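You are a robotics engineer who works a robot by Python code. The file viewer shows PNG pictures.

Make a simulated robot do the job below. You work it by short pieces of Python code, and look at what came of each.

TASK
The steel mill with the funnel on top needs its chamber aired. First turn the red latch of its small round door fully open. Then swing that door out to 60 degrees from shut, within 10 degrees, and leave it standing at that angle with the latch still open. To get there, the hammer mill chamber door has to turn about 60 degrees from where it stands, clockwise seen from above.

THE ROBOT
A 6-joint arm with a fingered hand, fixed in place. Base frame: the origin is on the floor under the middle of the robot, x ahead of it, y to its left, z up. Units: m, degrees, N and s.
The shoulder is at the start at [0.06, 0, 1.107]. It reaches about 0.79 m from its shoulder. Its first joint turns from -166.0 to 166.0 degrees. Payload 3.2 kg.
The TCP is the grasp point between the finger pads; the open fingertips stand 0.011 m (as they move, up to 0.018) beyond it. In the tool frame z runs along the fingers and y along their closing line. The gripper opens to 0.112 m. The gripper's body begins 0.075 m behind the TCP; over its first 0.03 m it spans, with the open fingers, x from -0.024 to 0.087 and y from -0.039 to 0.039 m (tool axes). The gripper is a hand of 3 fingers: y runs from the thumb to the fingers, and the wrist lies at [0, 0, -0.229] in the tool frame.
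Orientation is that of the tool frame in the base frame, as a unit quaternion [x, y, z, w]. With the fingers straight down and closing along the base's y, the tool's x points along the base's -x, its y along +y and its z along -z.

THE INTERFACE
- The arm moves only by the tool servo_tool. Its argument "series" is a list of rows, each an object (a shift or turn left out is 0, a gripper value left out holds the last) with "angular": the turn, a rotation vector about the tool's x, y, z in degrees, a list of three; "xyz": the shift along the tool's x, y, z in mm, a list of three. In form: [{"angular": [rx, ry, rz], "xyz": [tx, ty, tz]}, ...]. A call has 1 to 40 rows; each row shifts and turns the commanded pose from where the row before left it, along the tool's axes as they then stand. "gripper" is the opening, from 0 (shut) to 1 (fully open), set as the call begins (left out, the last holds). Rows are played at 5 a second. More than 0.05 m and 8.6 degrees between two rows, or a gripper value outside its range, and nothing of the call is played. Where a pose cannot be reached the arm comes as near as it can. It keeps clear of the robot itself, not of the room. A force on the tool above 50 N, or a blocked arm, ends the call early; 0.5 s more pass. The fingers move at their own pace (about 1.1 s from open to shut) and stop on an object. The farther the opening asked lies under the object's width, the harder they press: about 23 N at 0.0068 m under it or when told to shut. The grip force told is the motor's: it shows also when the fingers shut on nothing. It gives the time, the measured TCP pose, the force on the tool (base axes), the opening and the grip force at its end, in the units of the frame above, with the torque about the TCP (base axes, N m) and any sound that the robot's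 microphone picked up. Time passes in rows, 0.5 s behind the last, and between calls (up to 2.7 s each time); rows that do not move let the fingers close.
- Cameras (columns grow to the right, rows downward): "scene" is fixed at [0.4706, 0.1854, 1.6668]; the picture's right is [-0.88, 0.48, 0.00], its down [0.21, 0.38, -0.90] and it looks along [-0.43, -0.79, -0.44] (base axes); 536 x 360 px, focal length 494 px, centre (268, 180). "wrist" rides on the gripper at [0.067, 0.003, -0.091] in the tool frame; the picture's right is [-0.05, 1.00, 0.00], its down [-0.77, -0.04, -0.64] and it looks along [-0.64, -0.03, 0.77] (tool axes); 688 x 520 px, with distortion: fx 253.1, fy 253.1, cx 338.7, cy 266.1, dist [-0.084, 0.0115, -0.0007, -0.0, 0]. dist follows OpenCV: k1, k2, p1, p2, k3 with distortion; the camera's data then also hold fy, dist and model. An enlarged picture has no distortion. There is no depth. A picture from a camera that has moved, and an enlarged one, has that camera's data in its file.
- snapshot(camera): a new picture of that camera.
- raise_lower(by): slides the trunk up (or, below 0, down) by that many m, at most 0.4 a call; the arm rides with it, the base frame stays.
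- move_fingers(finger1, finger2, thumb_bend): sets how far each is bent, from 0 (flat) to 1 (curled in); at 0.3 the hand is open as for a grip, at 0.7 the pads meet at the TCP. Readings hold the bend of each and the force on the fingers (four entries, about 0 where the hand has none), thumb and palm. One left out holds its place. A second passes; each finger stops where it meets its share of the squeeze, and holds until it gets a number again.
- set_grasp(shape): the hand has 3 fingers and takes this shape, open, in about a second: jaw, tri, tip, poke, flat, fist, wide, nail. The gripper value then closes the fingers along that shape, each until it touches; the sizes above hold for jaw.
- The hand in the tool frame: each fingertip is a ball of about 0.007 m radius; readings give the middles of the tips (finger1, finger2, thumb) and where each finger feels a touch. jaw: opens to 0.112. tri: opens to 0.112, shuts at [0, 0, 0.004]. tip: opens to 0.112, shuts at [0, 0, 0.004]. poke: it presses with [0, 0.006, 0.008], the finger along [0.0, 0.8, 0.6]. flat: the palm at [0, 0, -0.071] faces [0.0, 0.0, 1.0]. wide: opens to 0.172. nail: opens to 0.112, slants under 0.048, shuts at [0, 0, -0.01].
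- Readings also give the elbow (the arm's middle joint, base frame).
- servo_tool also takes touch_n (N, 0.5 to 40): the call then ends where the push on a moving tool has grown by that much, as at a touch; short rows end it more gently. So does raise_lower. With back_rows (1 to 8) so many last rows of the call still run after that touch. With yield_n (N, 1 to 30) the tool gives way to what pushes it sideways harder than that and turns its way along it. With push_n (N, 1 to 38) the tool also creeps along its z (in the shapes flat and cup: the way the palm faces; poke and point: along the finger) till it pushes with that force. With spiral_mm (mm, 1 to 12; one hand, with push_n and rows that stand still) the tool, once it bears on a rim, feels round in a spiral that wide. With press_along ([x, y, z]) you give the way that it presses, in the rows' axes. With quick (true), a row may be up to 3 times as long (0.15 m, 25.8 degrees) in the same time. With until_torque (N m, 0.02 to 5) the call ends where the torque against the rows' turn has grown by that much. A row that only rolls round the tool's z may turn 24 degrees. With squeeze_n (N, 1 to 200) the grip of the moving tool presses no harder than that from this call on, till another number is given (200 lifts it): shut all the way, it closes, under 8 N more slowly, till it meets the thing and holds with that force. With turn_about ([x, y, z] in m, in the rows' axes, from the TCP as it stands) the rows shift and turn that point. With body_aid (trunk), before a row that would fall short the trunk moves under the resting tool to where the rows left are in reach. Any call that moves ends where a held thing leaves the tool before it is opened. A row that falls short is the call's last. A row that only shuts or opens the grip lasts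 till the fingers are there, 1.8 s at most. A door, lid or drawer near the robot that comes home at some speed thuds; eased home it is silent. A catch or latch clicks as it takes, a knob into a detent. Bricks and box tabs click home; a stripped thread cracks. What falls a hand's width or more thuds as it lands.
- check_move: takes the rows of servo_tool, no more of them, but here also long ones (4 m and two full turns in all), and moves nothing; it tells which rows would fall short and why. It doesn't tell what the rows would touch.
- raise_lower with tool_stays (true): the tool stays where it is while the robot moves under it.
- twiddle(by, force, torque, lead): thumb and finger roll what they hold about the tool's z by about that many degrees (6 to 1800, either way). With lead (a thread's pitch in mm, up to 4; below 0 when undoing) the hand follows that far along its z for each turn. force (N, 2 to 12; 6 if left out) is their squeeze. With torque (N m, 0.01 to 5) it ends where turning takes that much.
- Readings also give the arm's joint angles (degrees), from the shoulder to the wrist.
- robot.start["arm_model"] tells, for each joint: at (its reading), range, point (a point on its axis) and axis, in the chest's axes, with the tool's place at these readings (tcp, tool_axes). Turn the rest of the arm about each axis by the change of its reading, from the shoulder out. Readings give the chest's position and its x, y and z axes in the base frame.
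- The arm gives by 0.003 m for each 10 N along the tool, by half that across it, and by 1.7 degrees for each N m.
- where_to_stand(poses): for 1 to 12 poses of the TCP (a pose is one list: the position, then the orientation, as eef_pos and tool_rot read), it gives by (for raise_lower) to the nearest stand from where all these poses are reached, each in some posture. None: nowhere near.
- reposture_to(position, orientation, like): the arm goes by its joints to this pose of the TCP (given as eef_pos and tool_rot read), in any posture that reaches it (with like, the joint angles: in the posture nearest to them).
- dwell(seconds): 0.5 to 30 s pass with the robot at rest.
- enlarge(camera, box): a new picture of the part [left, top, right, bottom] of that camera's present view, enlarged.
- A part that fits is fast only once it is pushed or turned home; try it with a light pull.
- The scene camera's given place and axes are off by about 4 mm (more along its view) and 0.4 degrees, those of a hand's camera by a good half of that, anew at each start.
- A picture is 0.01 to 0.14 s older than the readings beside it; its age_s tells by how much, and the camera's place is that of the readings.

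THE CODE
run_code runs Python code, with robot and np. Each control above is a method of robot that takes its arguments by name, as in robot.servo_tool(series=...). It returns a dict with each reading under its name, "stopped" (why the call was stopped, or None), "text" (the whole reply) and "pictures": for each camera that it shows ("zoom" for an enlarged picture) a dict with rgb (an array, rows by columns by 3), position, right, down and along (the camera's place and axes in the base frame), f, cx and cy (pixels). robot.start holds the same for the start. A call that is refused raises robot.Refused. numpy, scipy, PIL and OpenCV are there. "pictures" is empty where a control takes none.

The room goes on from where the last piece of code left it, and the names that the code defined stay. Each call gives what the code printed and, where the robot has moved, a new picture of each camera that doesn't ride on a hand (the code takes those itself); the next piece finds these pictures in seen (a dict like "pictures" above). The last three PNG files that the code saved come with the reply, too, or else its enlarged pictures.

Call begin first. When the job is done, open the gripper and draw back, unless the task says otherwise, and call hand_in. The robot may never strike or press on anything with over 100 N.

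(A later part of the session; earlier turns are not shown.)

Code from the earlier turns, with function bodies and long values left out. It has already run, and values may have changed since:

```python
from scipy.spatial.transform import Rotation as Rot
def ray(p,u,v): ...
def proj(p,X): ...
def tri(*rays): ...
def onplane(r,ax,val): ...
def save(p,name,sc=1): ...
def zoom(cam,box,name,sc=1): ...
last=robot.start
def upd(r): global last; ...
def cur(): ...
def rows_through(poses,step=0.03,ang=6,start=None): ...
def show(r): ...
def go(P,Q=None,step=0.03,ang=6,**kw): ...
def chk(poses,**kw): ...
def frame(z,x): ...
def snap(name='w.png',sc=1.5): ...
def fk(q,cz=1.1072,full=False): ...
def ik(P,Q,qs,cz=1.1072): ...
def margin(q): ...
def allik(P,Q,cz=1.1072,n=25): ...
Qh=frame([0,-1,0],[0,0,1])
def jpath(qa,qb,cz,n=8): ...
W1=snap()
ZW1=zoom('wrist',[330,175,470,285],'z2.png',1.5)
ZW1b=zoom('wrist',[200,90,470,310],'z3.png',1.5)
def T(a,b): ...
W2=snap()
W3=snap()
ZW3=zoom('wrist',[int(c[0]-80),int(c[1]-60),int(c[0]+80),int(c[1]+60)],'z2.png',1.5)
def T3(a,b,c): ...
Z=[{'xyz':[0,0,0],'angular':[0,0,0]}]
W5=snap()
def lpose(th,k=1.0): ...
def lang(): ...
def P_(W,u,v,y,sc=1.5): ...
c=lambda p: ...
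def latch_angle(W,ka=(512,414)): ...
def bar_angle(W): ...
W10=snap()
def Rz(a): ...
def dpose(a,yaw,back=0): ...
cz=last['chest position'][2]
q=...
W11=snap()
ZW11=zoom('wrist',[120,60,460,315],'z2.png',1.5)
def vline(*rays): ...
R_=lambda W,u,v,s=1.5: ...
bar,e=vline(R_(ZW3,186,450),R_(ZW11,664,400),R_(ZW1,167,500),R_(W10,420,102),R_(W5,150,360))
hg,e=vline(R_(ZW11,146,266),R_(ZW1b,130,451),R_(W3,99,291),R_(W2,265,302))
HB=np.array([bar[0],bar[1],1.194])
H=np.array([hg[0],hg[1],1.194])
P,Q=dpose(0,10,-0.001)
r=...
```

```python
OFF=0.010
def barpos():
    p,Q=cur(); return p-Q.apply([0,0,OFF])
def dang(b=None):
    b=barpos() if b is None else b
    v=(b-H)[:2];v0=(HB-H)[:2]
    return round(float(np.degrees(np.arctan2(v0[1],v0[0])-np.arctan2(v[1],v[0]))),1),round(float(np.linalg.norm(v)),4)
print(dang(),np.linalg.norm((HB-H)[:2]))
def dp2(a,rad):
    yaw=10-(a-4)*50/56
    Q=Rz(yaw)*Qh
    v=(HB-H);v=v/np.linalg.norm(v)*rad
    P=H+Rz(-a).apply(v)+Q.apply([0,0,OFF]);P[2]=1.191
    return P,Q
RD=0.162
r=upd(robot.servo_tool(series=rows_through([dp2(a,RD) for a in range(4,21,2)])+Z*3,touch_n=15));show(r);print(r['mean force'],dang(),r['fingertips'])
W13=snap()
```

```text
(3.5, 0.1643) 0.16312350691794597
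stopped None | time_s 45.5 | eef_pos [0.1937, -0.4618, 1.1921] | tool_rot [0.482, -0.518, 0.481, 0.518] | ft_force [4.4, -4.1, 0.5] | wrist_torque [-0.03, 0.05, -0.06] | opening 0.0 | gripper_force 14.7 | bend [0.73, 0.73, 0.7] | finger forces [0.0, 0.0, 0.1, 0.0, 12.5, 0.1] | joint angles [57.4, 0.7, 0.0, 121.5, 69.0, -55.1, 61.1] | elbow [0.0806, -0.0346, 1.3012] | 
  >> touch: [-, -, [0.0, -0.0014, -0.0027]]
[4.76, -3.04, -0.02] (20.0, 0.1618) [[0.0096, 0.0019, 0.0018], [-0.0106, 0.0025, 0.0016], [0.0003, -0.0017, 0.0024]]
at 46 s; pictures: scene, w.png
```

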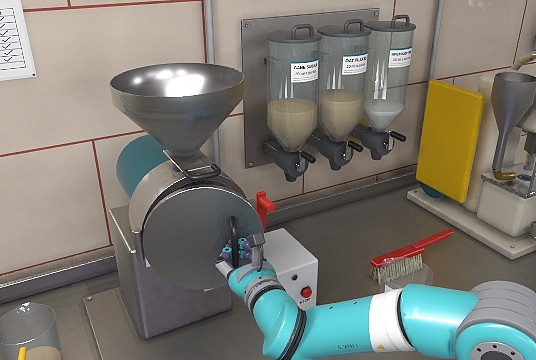

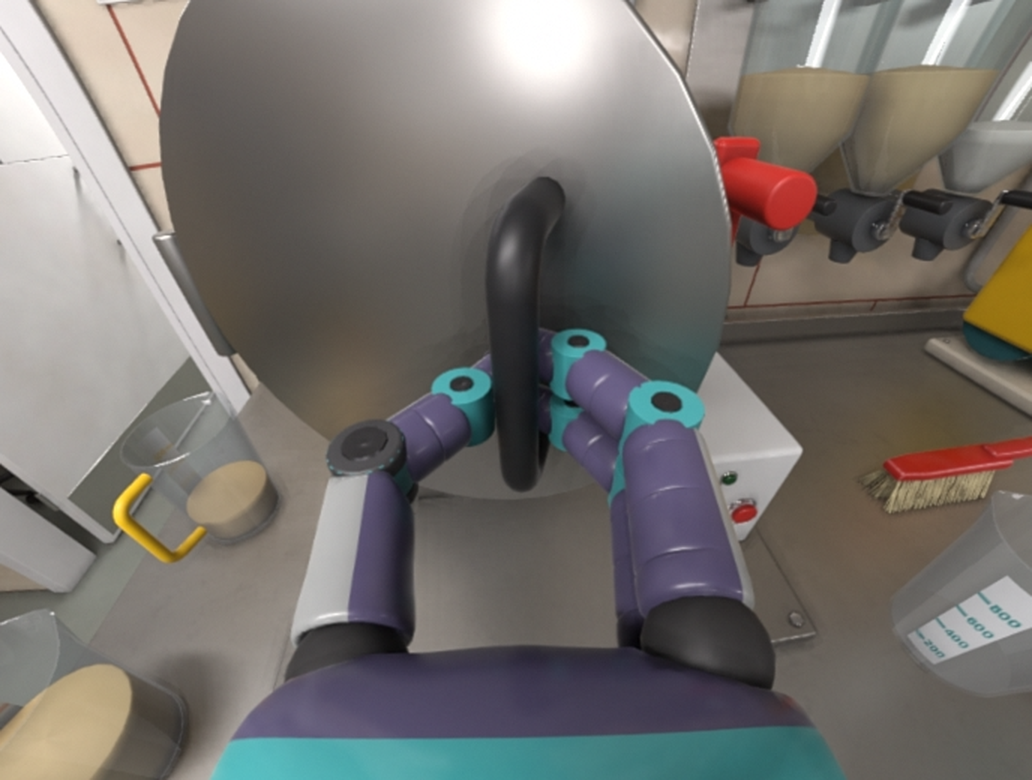

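```python
st=dp2(20,RD);RD=0.161
r=upd(robot.servo_tool(series=rows_through([dp2(a,RD) for a in range(22,41,2)],start=st)+Z*3,touch_n=15));show(r);print(r['mean force'],dang(),r['fingertips'])
if not r['stopped'] and np.linalg.norm(r['mean force'])<10:
    r=upd(robot.servo_tool(series=rows_through([dp2(a,RD) for a in list(range(42,57,2))+[57,58,59,60]],start=dp2(40,RD))+Z*3,touch_n=15));show(r);print(r['mean force'],dang(),r['fingertips'])
W14=snap()
```

```text
stopped None | time_s 48.5 | eef_pos [0.2274, -0.42, 1.191] | tool_rot [0.396, -0.585, 0.395, 0.588] | ft_force [4.4, -8.0, 1.3] | wrist_torque [0.03, -0.01, -0.08] | opening 0.0 | gripper_force 15.3 | bend [0.73, 0.73, 0.7] | finger forces [0.1, 0.0, 0.0, 0.0, 15.2, 0.0] | joint angles [39.3, 9.8, 0.0, 110.3, 107.4, -89.6, 57.6] | elbow [0.1242, -0.0542, 1.2961] | 
  >> touch: [-, -, [0.0005, -0.0022, -0.0035]]
[4.75, -6.54, 0.79] (39.6, 0.1621) [[0.0096, 0.0019, 0.0018], [-0.0106, 0.0025, 0.0016], [0.0004, -0.0031, 0.0015]]
stopped None | time_s 51.9 | eef_pos [0.2731, -0.3938, 1.1926] | tool_rot [0.298, -0.64, 0.298, 0.642] | ft_force [1.9, -5.1, 0.1] | wrist_torque [0.01, 0.0, -0.08] | opening 0.0 | gripper_force 14.9 | bend [0.73, 0.73, 0.7] | finger forces [0.0, 0.0, 0.0, 0.0, 13.9, 0.1] | joint angles [31.1, 27.2, 0.0, 84.1, 135.1, -121.9, 63.4] | elbow [0.2007, -0.0884, 1.2534] | 
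  >> touch: [-, -, [0.0001, -0.0025, -0.0035]]
[1.64, -5.63, -0.39] (59.0, 0.1607) [[0.0096, 0.0019, 0.0018], [-0.0105, 0.0017, 0.0022], [-0.0006, -0.0024, 0.0019]]
at 52 s; pictures: scene, w.png
```

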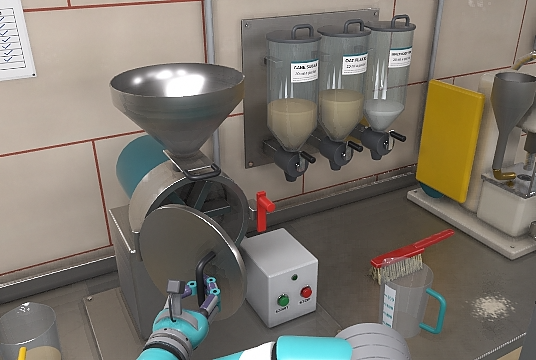

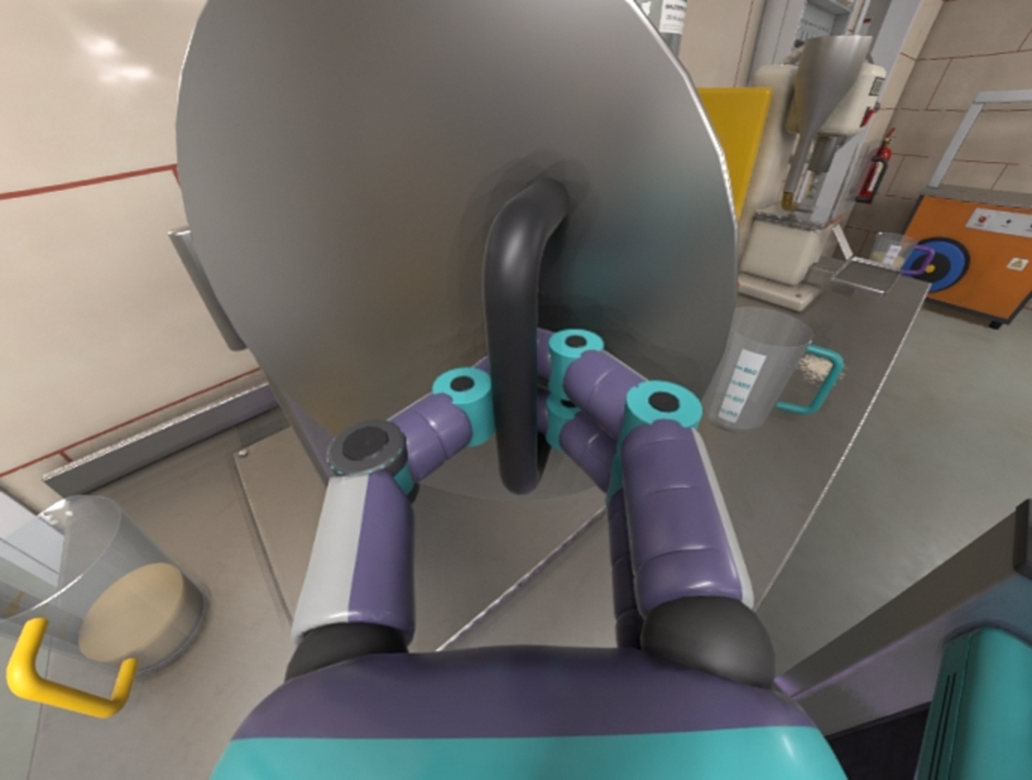

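```python
r=upd(robot.servo_tool(series=Z*7,gripper=0.28));show(r);print(r['fingertips'],r['mean force'])
W15=snap()
p,Q=cur();chk([(p-Q.apply([0,0,0.06]),Q)]);
```

```text
stopped None | time_s 54.7 | eef_pos [0.2732, -0.3932, 1.1929] | tool_rot [0.299, -0.639, 0.299, 0.643] | ft_force [-0.5, 0.4, -0.1] | wrist_torque [-0.02, 0.02, 0.0] | opening 0.0309 | gripper_force 0.1 | bend [0.59, 0.59, 0.59] | finger forces [0.0, 0.0, 0.0, 0.0, 0.0, 0.0] | joint angles [31.1, 27.2, 0.0, 84.2, 135.0, -121.8, 63.4] | elbow [0.2028, -0.0865, 1.2567] | 
[[0.0097, 0.022, 0.0034], [-0.0101, 0.0217, 0.0042], [-0.001, -0.0235, 0.0042]] [0.21, -0.73, -0.16]
every row is in reach
fingertips at the last pose, as now bent (base frame): [[0.292, -0.334, 1.203], [0.292, -0.334, 1.183], [0.327, -0.362, 1.193]]
at 55 s; pictures: scene, w.png
```

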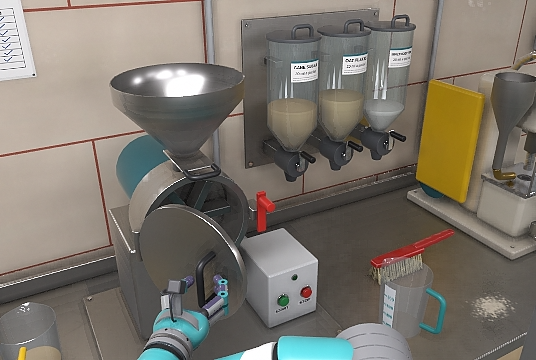

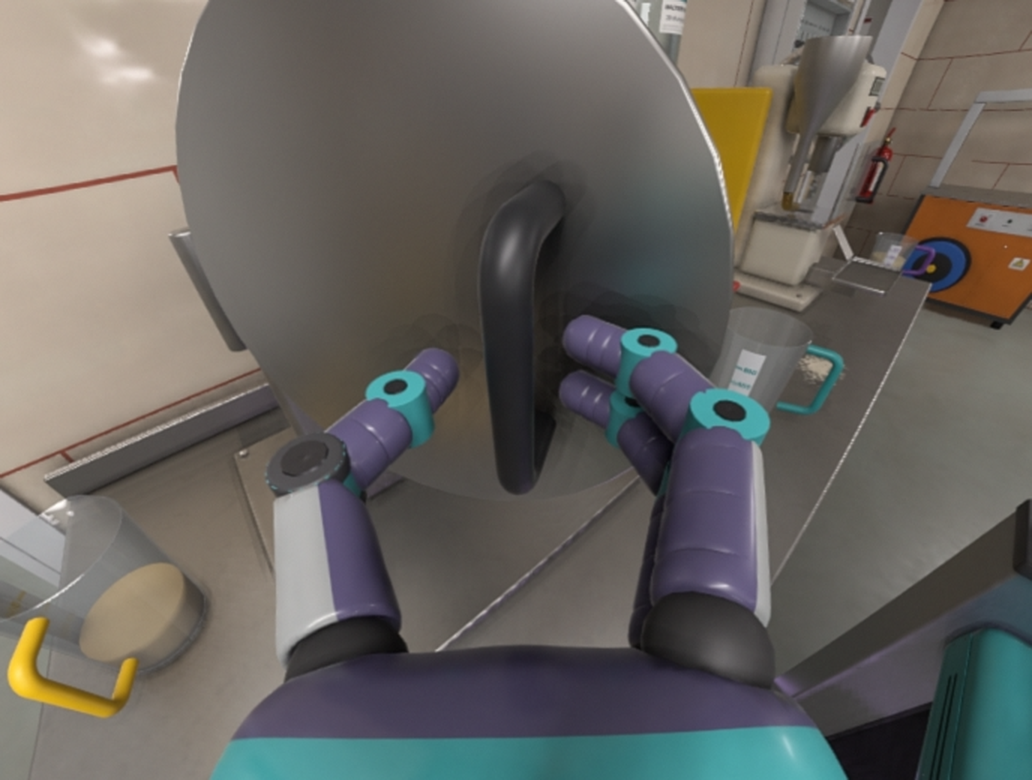

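```python
p,Q=cur()
r=go(p-Q.apply([0,0,0.06]),Q,step=0.01,touch_n=5)
W16=snap('w.png')
Qe=Rz(-10)*Qh
chk([([0.31,-0.30,1.27],Rz(-25)*Qh),([0.27,-0.29,1.33],Qe)]);
```

```text
stopped None | time_s 57.5 | eef_pos [0.3113, -0.3439, 1.193] | tool_rot [0.299, -0.639, 0.3, 0.642] | ft_force [-0.3, -0.2, 0.5] | wrist_torque [0.0, 0.02, -0.03] | opening 0.0309 | gripper_force 0.0 | bend [0.59, 0.59, 0.59] | finger forces [0.0, 0.0, 0.0, 0.0, 0.0, 0.0] | joint angles [22.9, 29.5, 0.0, 80.2, 145.9, -134.7, 70.5] | elbow [0.222, -0.07, 1.2483] | 
every row is in reach
fingertips at the last pose, as now bent (base frame): [[0.248, -0.291, 1.339], [0.248, -0.291, 1.319], [0.292, -0.299, 1.33]]
at 58 s; pictures: scene, w.png
```

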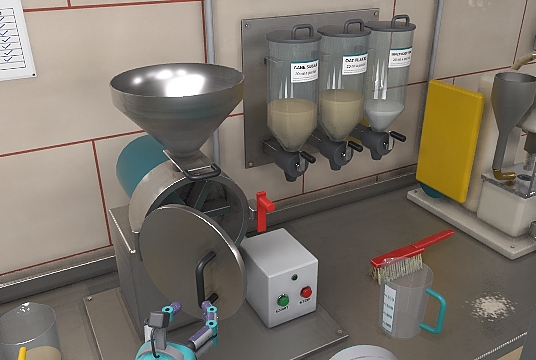

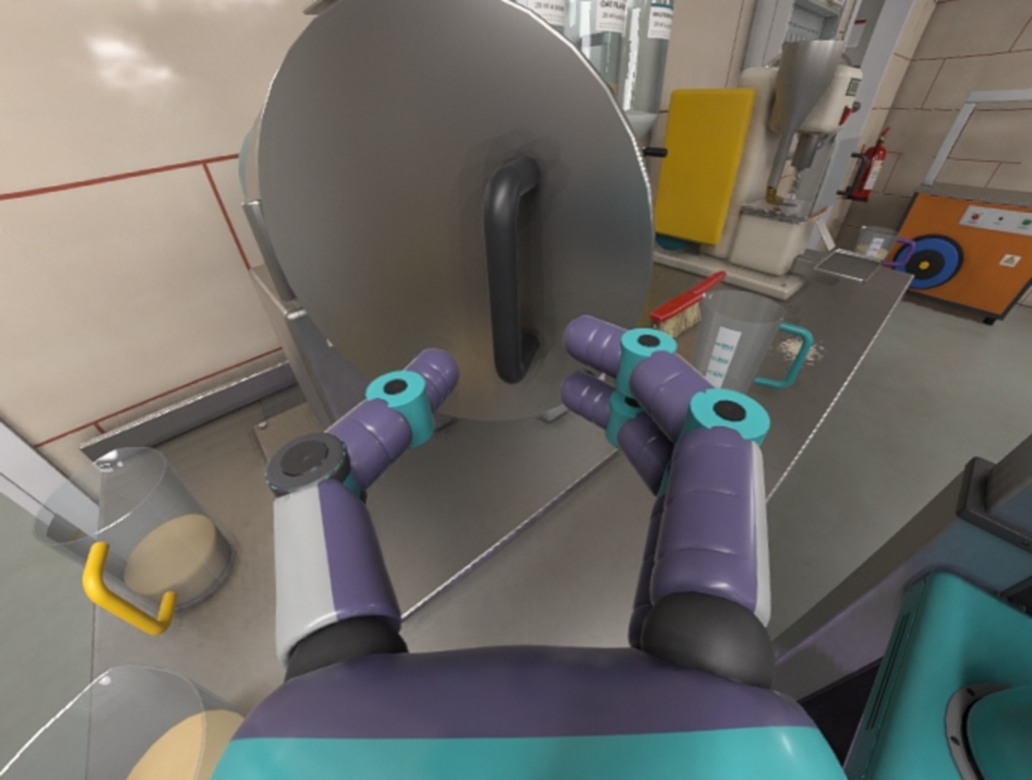

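```python
poses=[([0.32,-0.28,1.27],Rz(-25)*Qh),([0.27,-0.26,1.35],Qe)]
chk(poses)
r=upd(robot.servo_tool(series=rows_through(poses,0.02,4)+Z*2));show(r)
r=upd(robot.servo_tool(series=Z*6,gripper=1));show(r)
r=upd(robot.dwell(seconds=3))
W17=snap('w.png')
c=proj(W17,[0.22,-0.46,1.2])
ZW17=zoom('wrist',[int(c[0]-130),int(c[1]-100),int(c[0]+130),int(c[1]+100)],'z2.png',1.5)
ZS3=zoom('scene',[110,160,330,330],'z1.png',2)
```

```text
every row is in reach
fingertips at the last pose, as now bent (base frame): [[0.248, -0.261, 1.359], [0.248, -0.261, 1.339], [0.292, -0.269, 1.35]]
stopped None | time_s 60.6 | eef_pos [0.2695, -0.2608, 1.3489] | tool_rot [0.457, -0.541, 0.454, 0.541] | ft_force [0.5, 0.1, -0.5] | wrist_torque [0.01, -0.01, 0.0] | opening 0.0309 | gripper_force 0.1 | bend [0.59, 0.59, 0.59] | finger forces [0.0, 0.0, 0.0, 0.0, 0.1, 0.0] | joint angles [8.1, -8.2, 0.0, 95.8, 126.6, -111.9, 34.1] | elbow [0.0538, 0.0004, 1.3051] | 
stopped None | time_s 62.7 | eef_pos [0.27, -0.2611, 1.349] | tool_rot [-0.457, 0.541, -0.454, -0.541] | ft_force [-0.5, -0.9, 0.3] | wrist_torque [-0.02, 0.0, 0.01] | opening 0.1105 | gripper_force 0.0 | bend [0.3, 0.3, 0.31] | finger forces [0.0, 0.0, 0.0, 0.0, 0.0, 0.1] | joint angles [8.2, -8.1, 0.0, 95.7, 126.5, -111.8, 34.0] | elbow [0.0538, 0.0004, 1.3051] |
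at 66 s; pictures: scene, w.png, z2.png, z1.png
```

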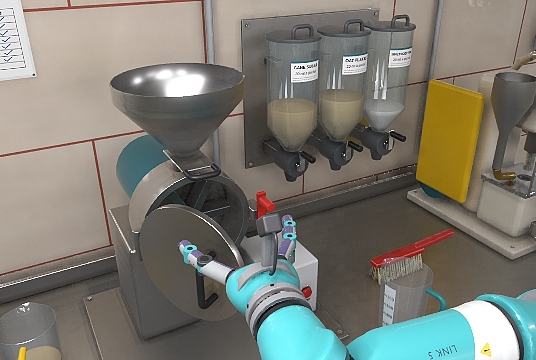

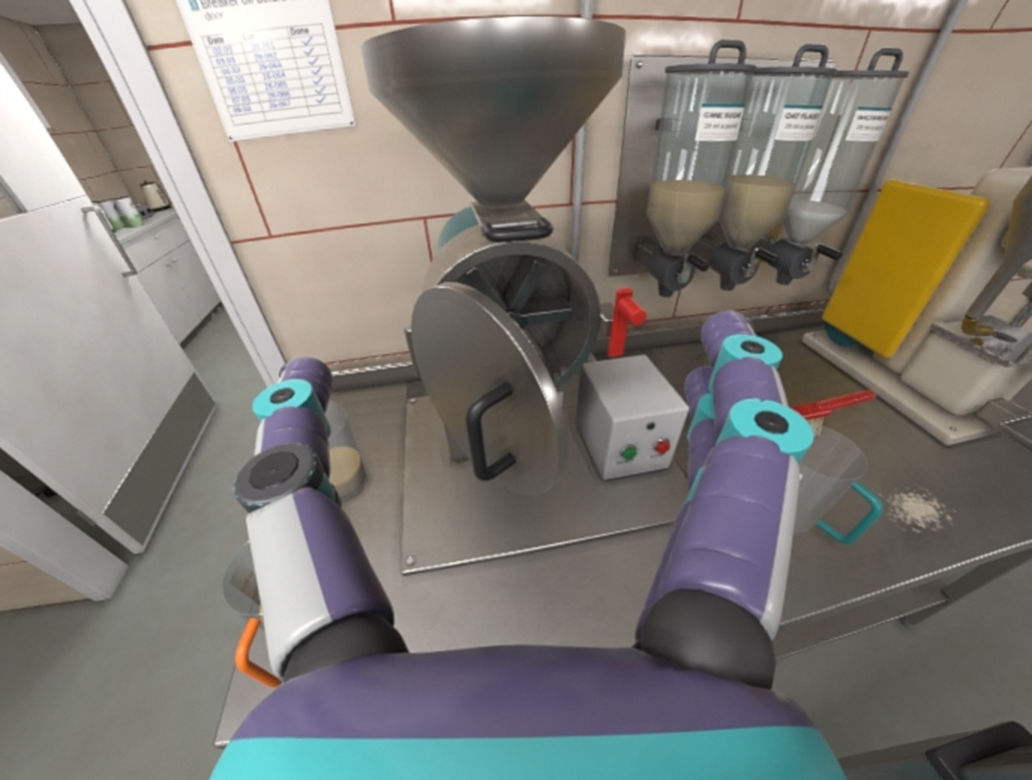

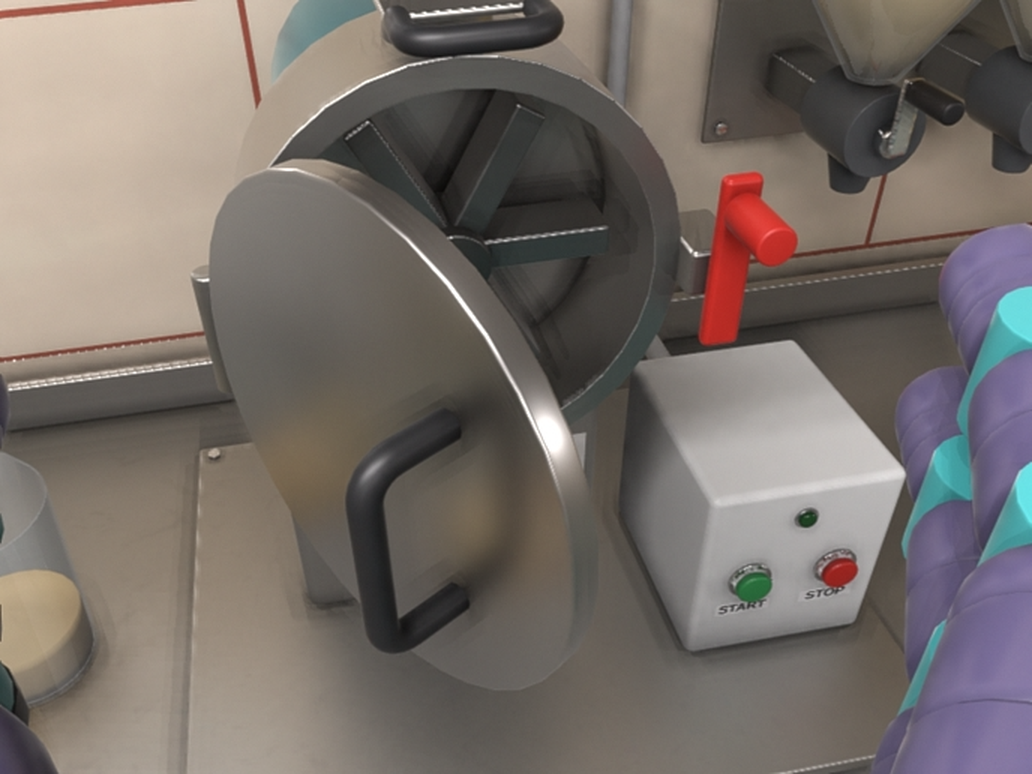

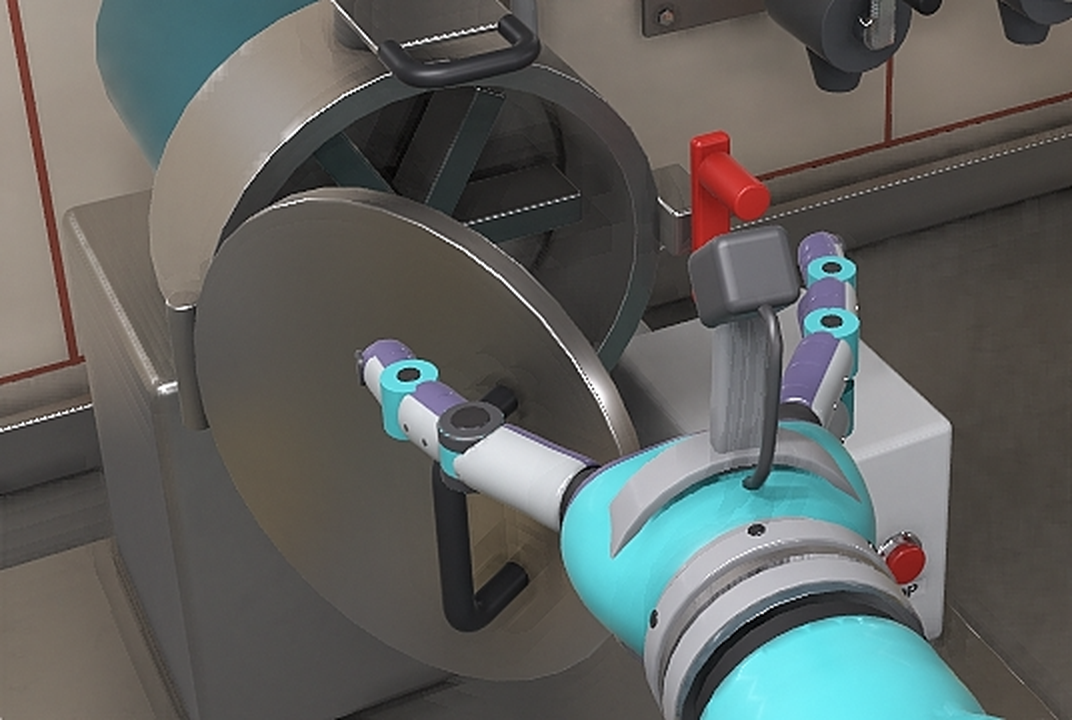

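```python
b,e=vline(R_(ZW17,373,560),R_(W16,506,300),R_(W15,509,350));print('bar',b,e,dang(np.r_[b,1.194]))
root=P1=onplane(R_(ZW17,447,425),2,1.2356);print('root',root)
v0=np.array([0.1712,-0.5372])-H[:2];v=root[:2]-H[:2]
print('door by root',np.degrees(np.arctan2(v0[1],v0[0])-np.arctan2(v[1],v[0]))%360,np.linalg.norm(v),np.linalg.norm(v0))
t=P_(ZW17,743,180,-0.5285);bt=P_(ZW17,719,343,-0.5285);print(t,bt,np.degrees(np.arctan2(t[2]-bt[2],bt[0]-t[0])))
```

```text
bar [ 0.2824 -0.3799] [-0.      0.0007 -0.0007] (60.6, 0.1657)
root [ 0.2536 -0.4005  1.2356]
door by root 60.219145459434735 0.15813435591653735 0.16003074327946648
[ 0.1028 -0.5285  1.2438] [ 0.1016 -0.5285  1.1609] 90.84502803050015
at 66 s; pictures: none, as the robot has not moved
```

Request:
hand_in()

```text
Handed in.
```

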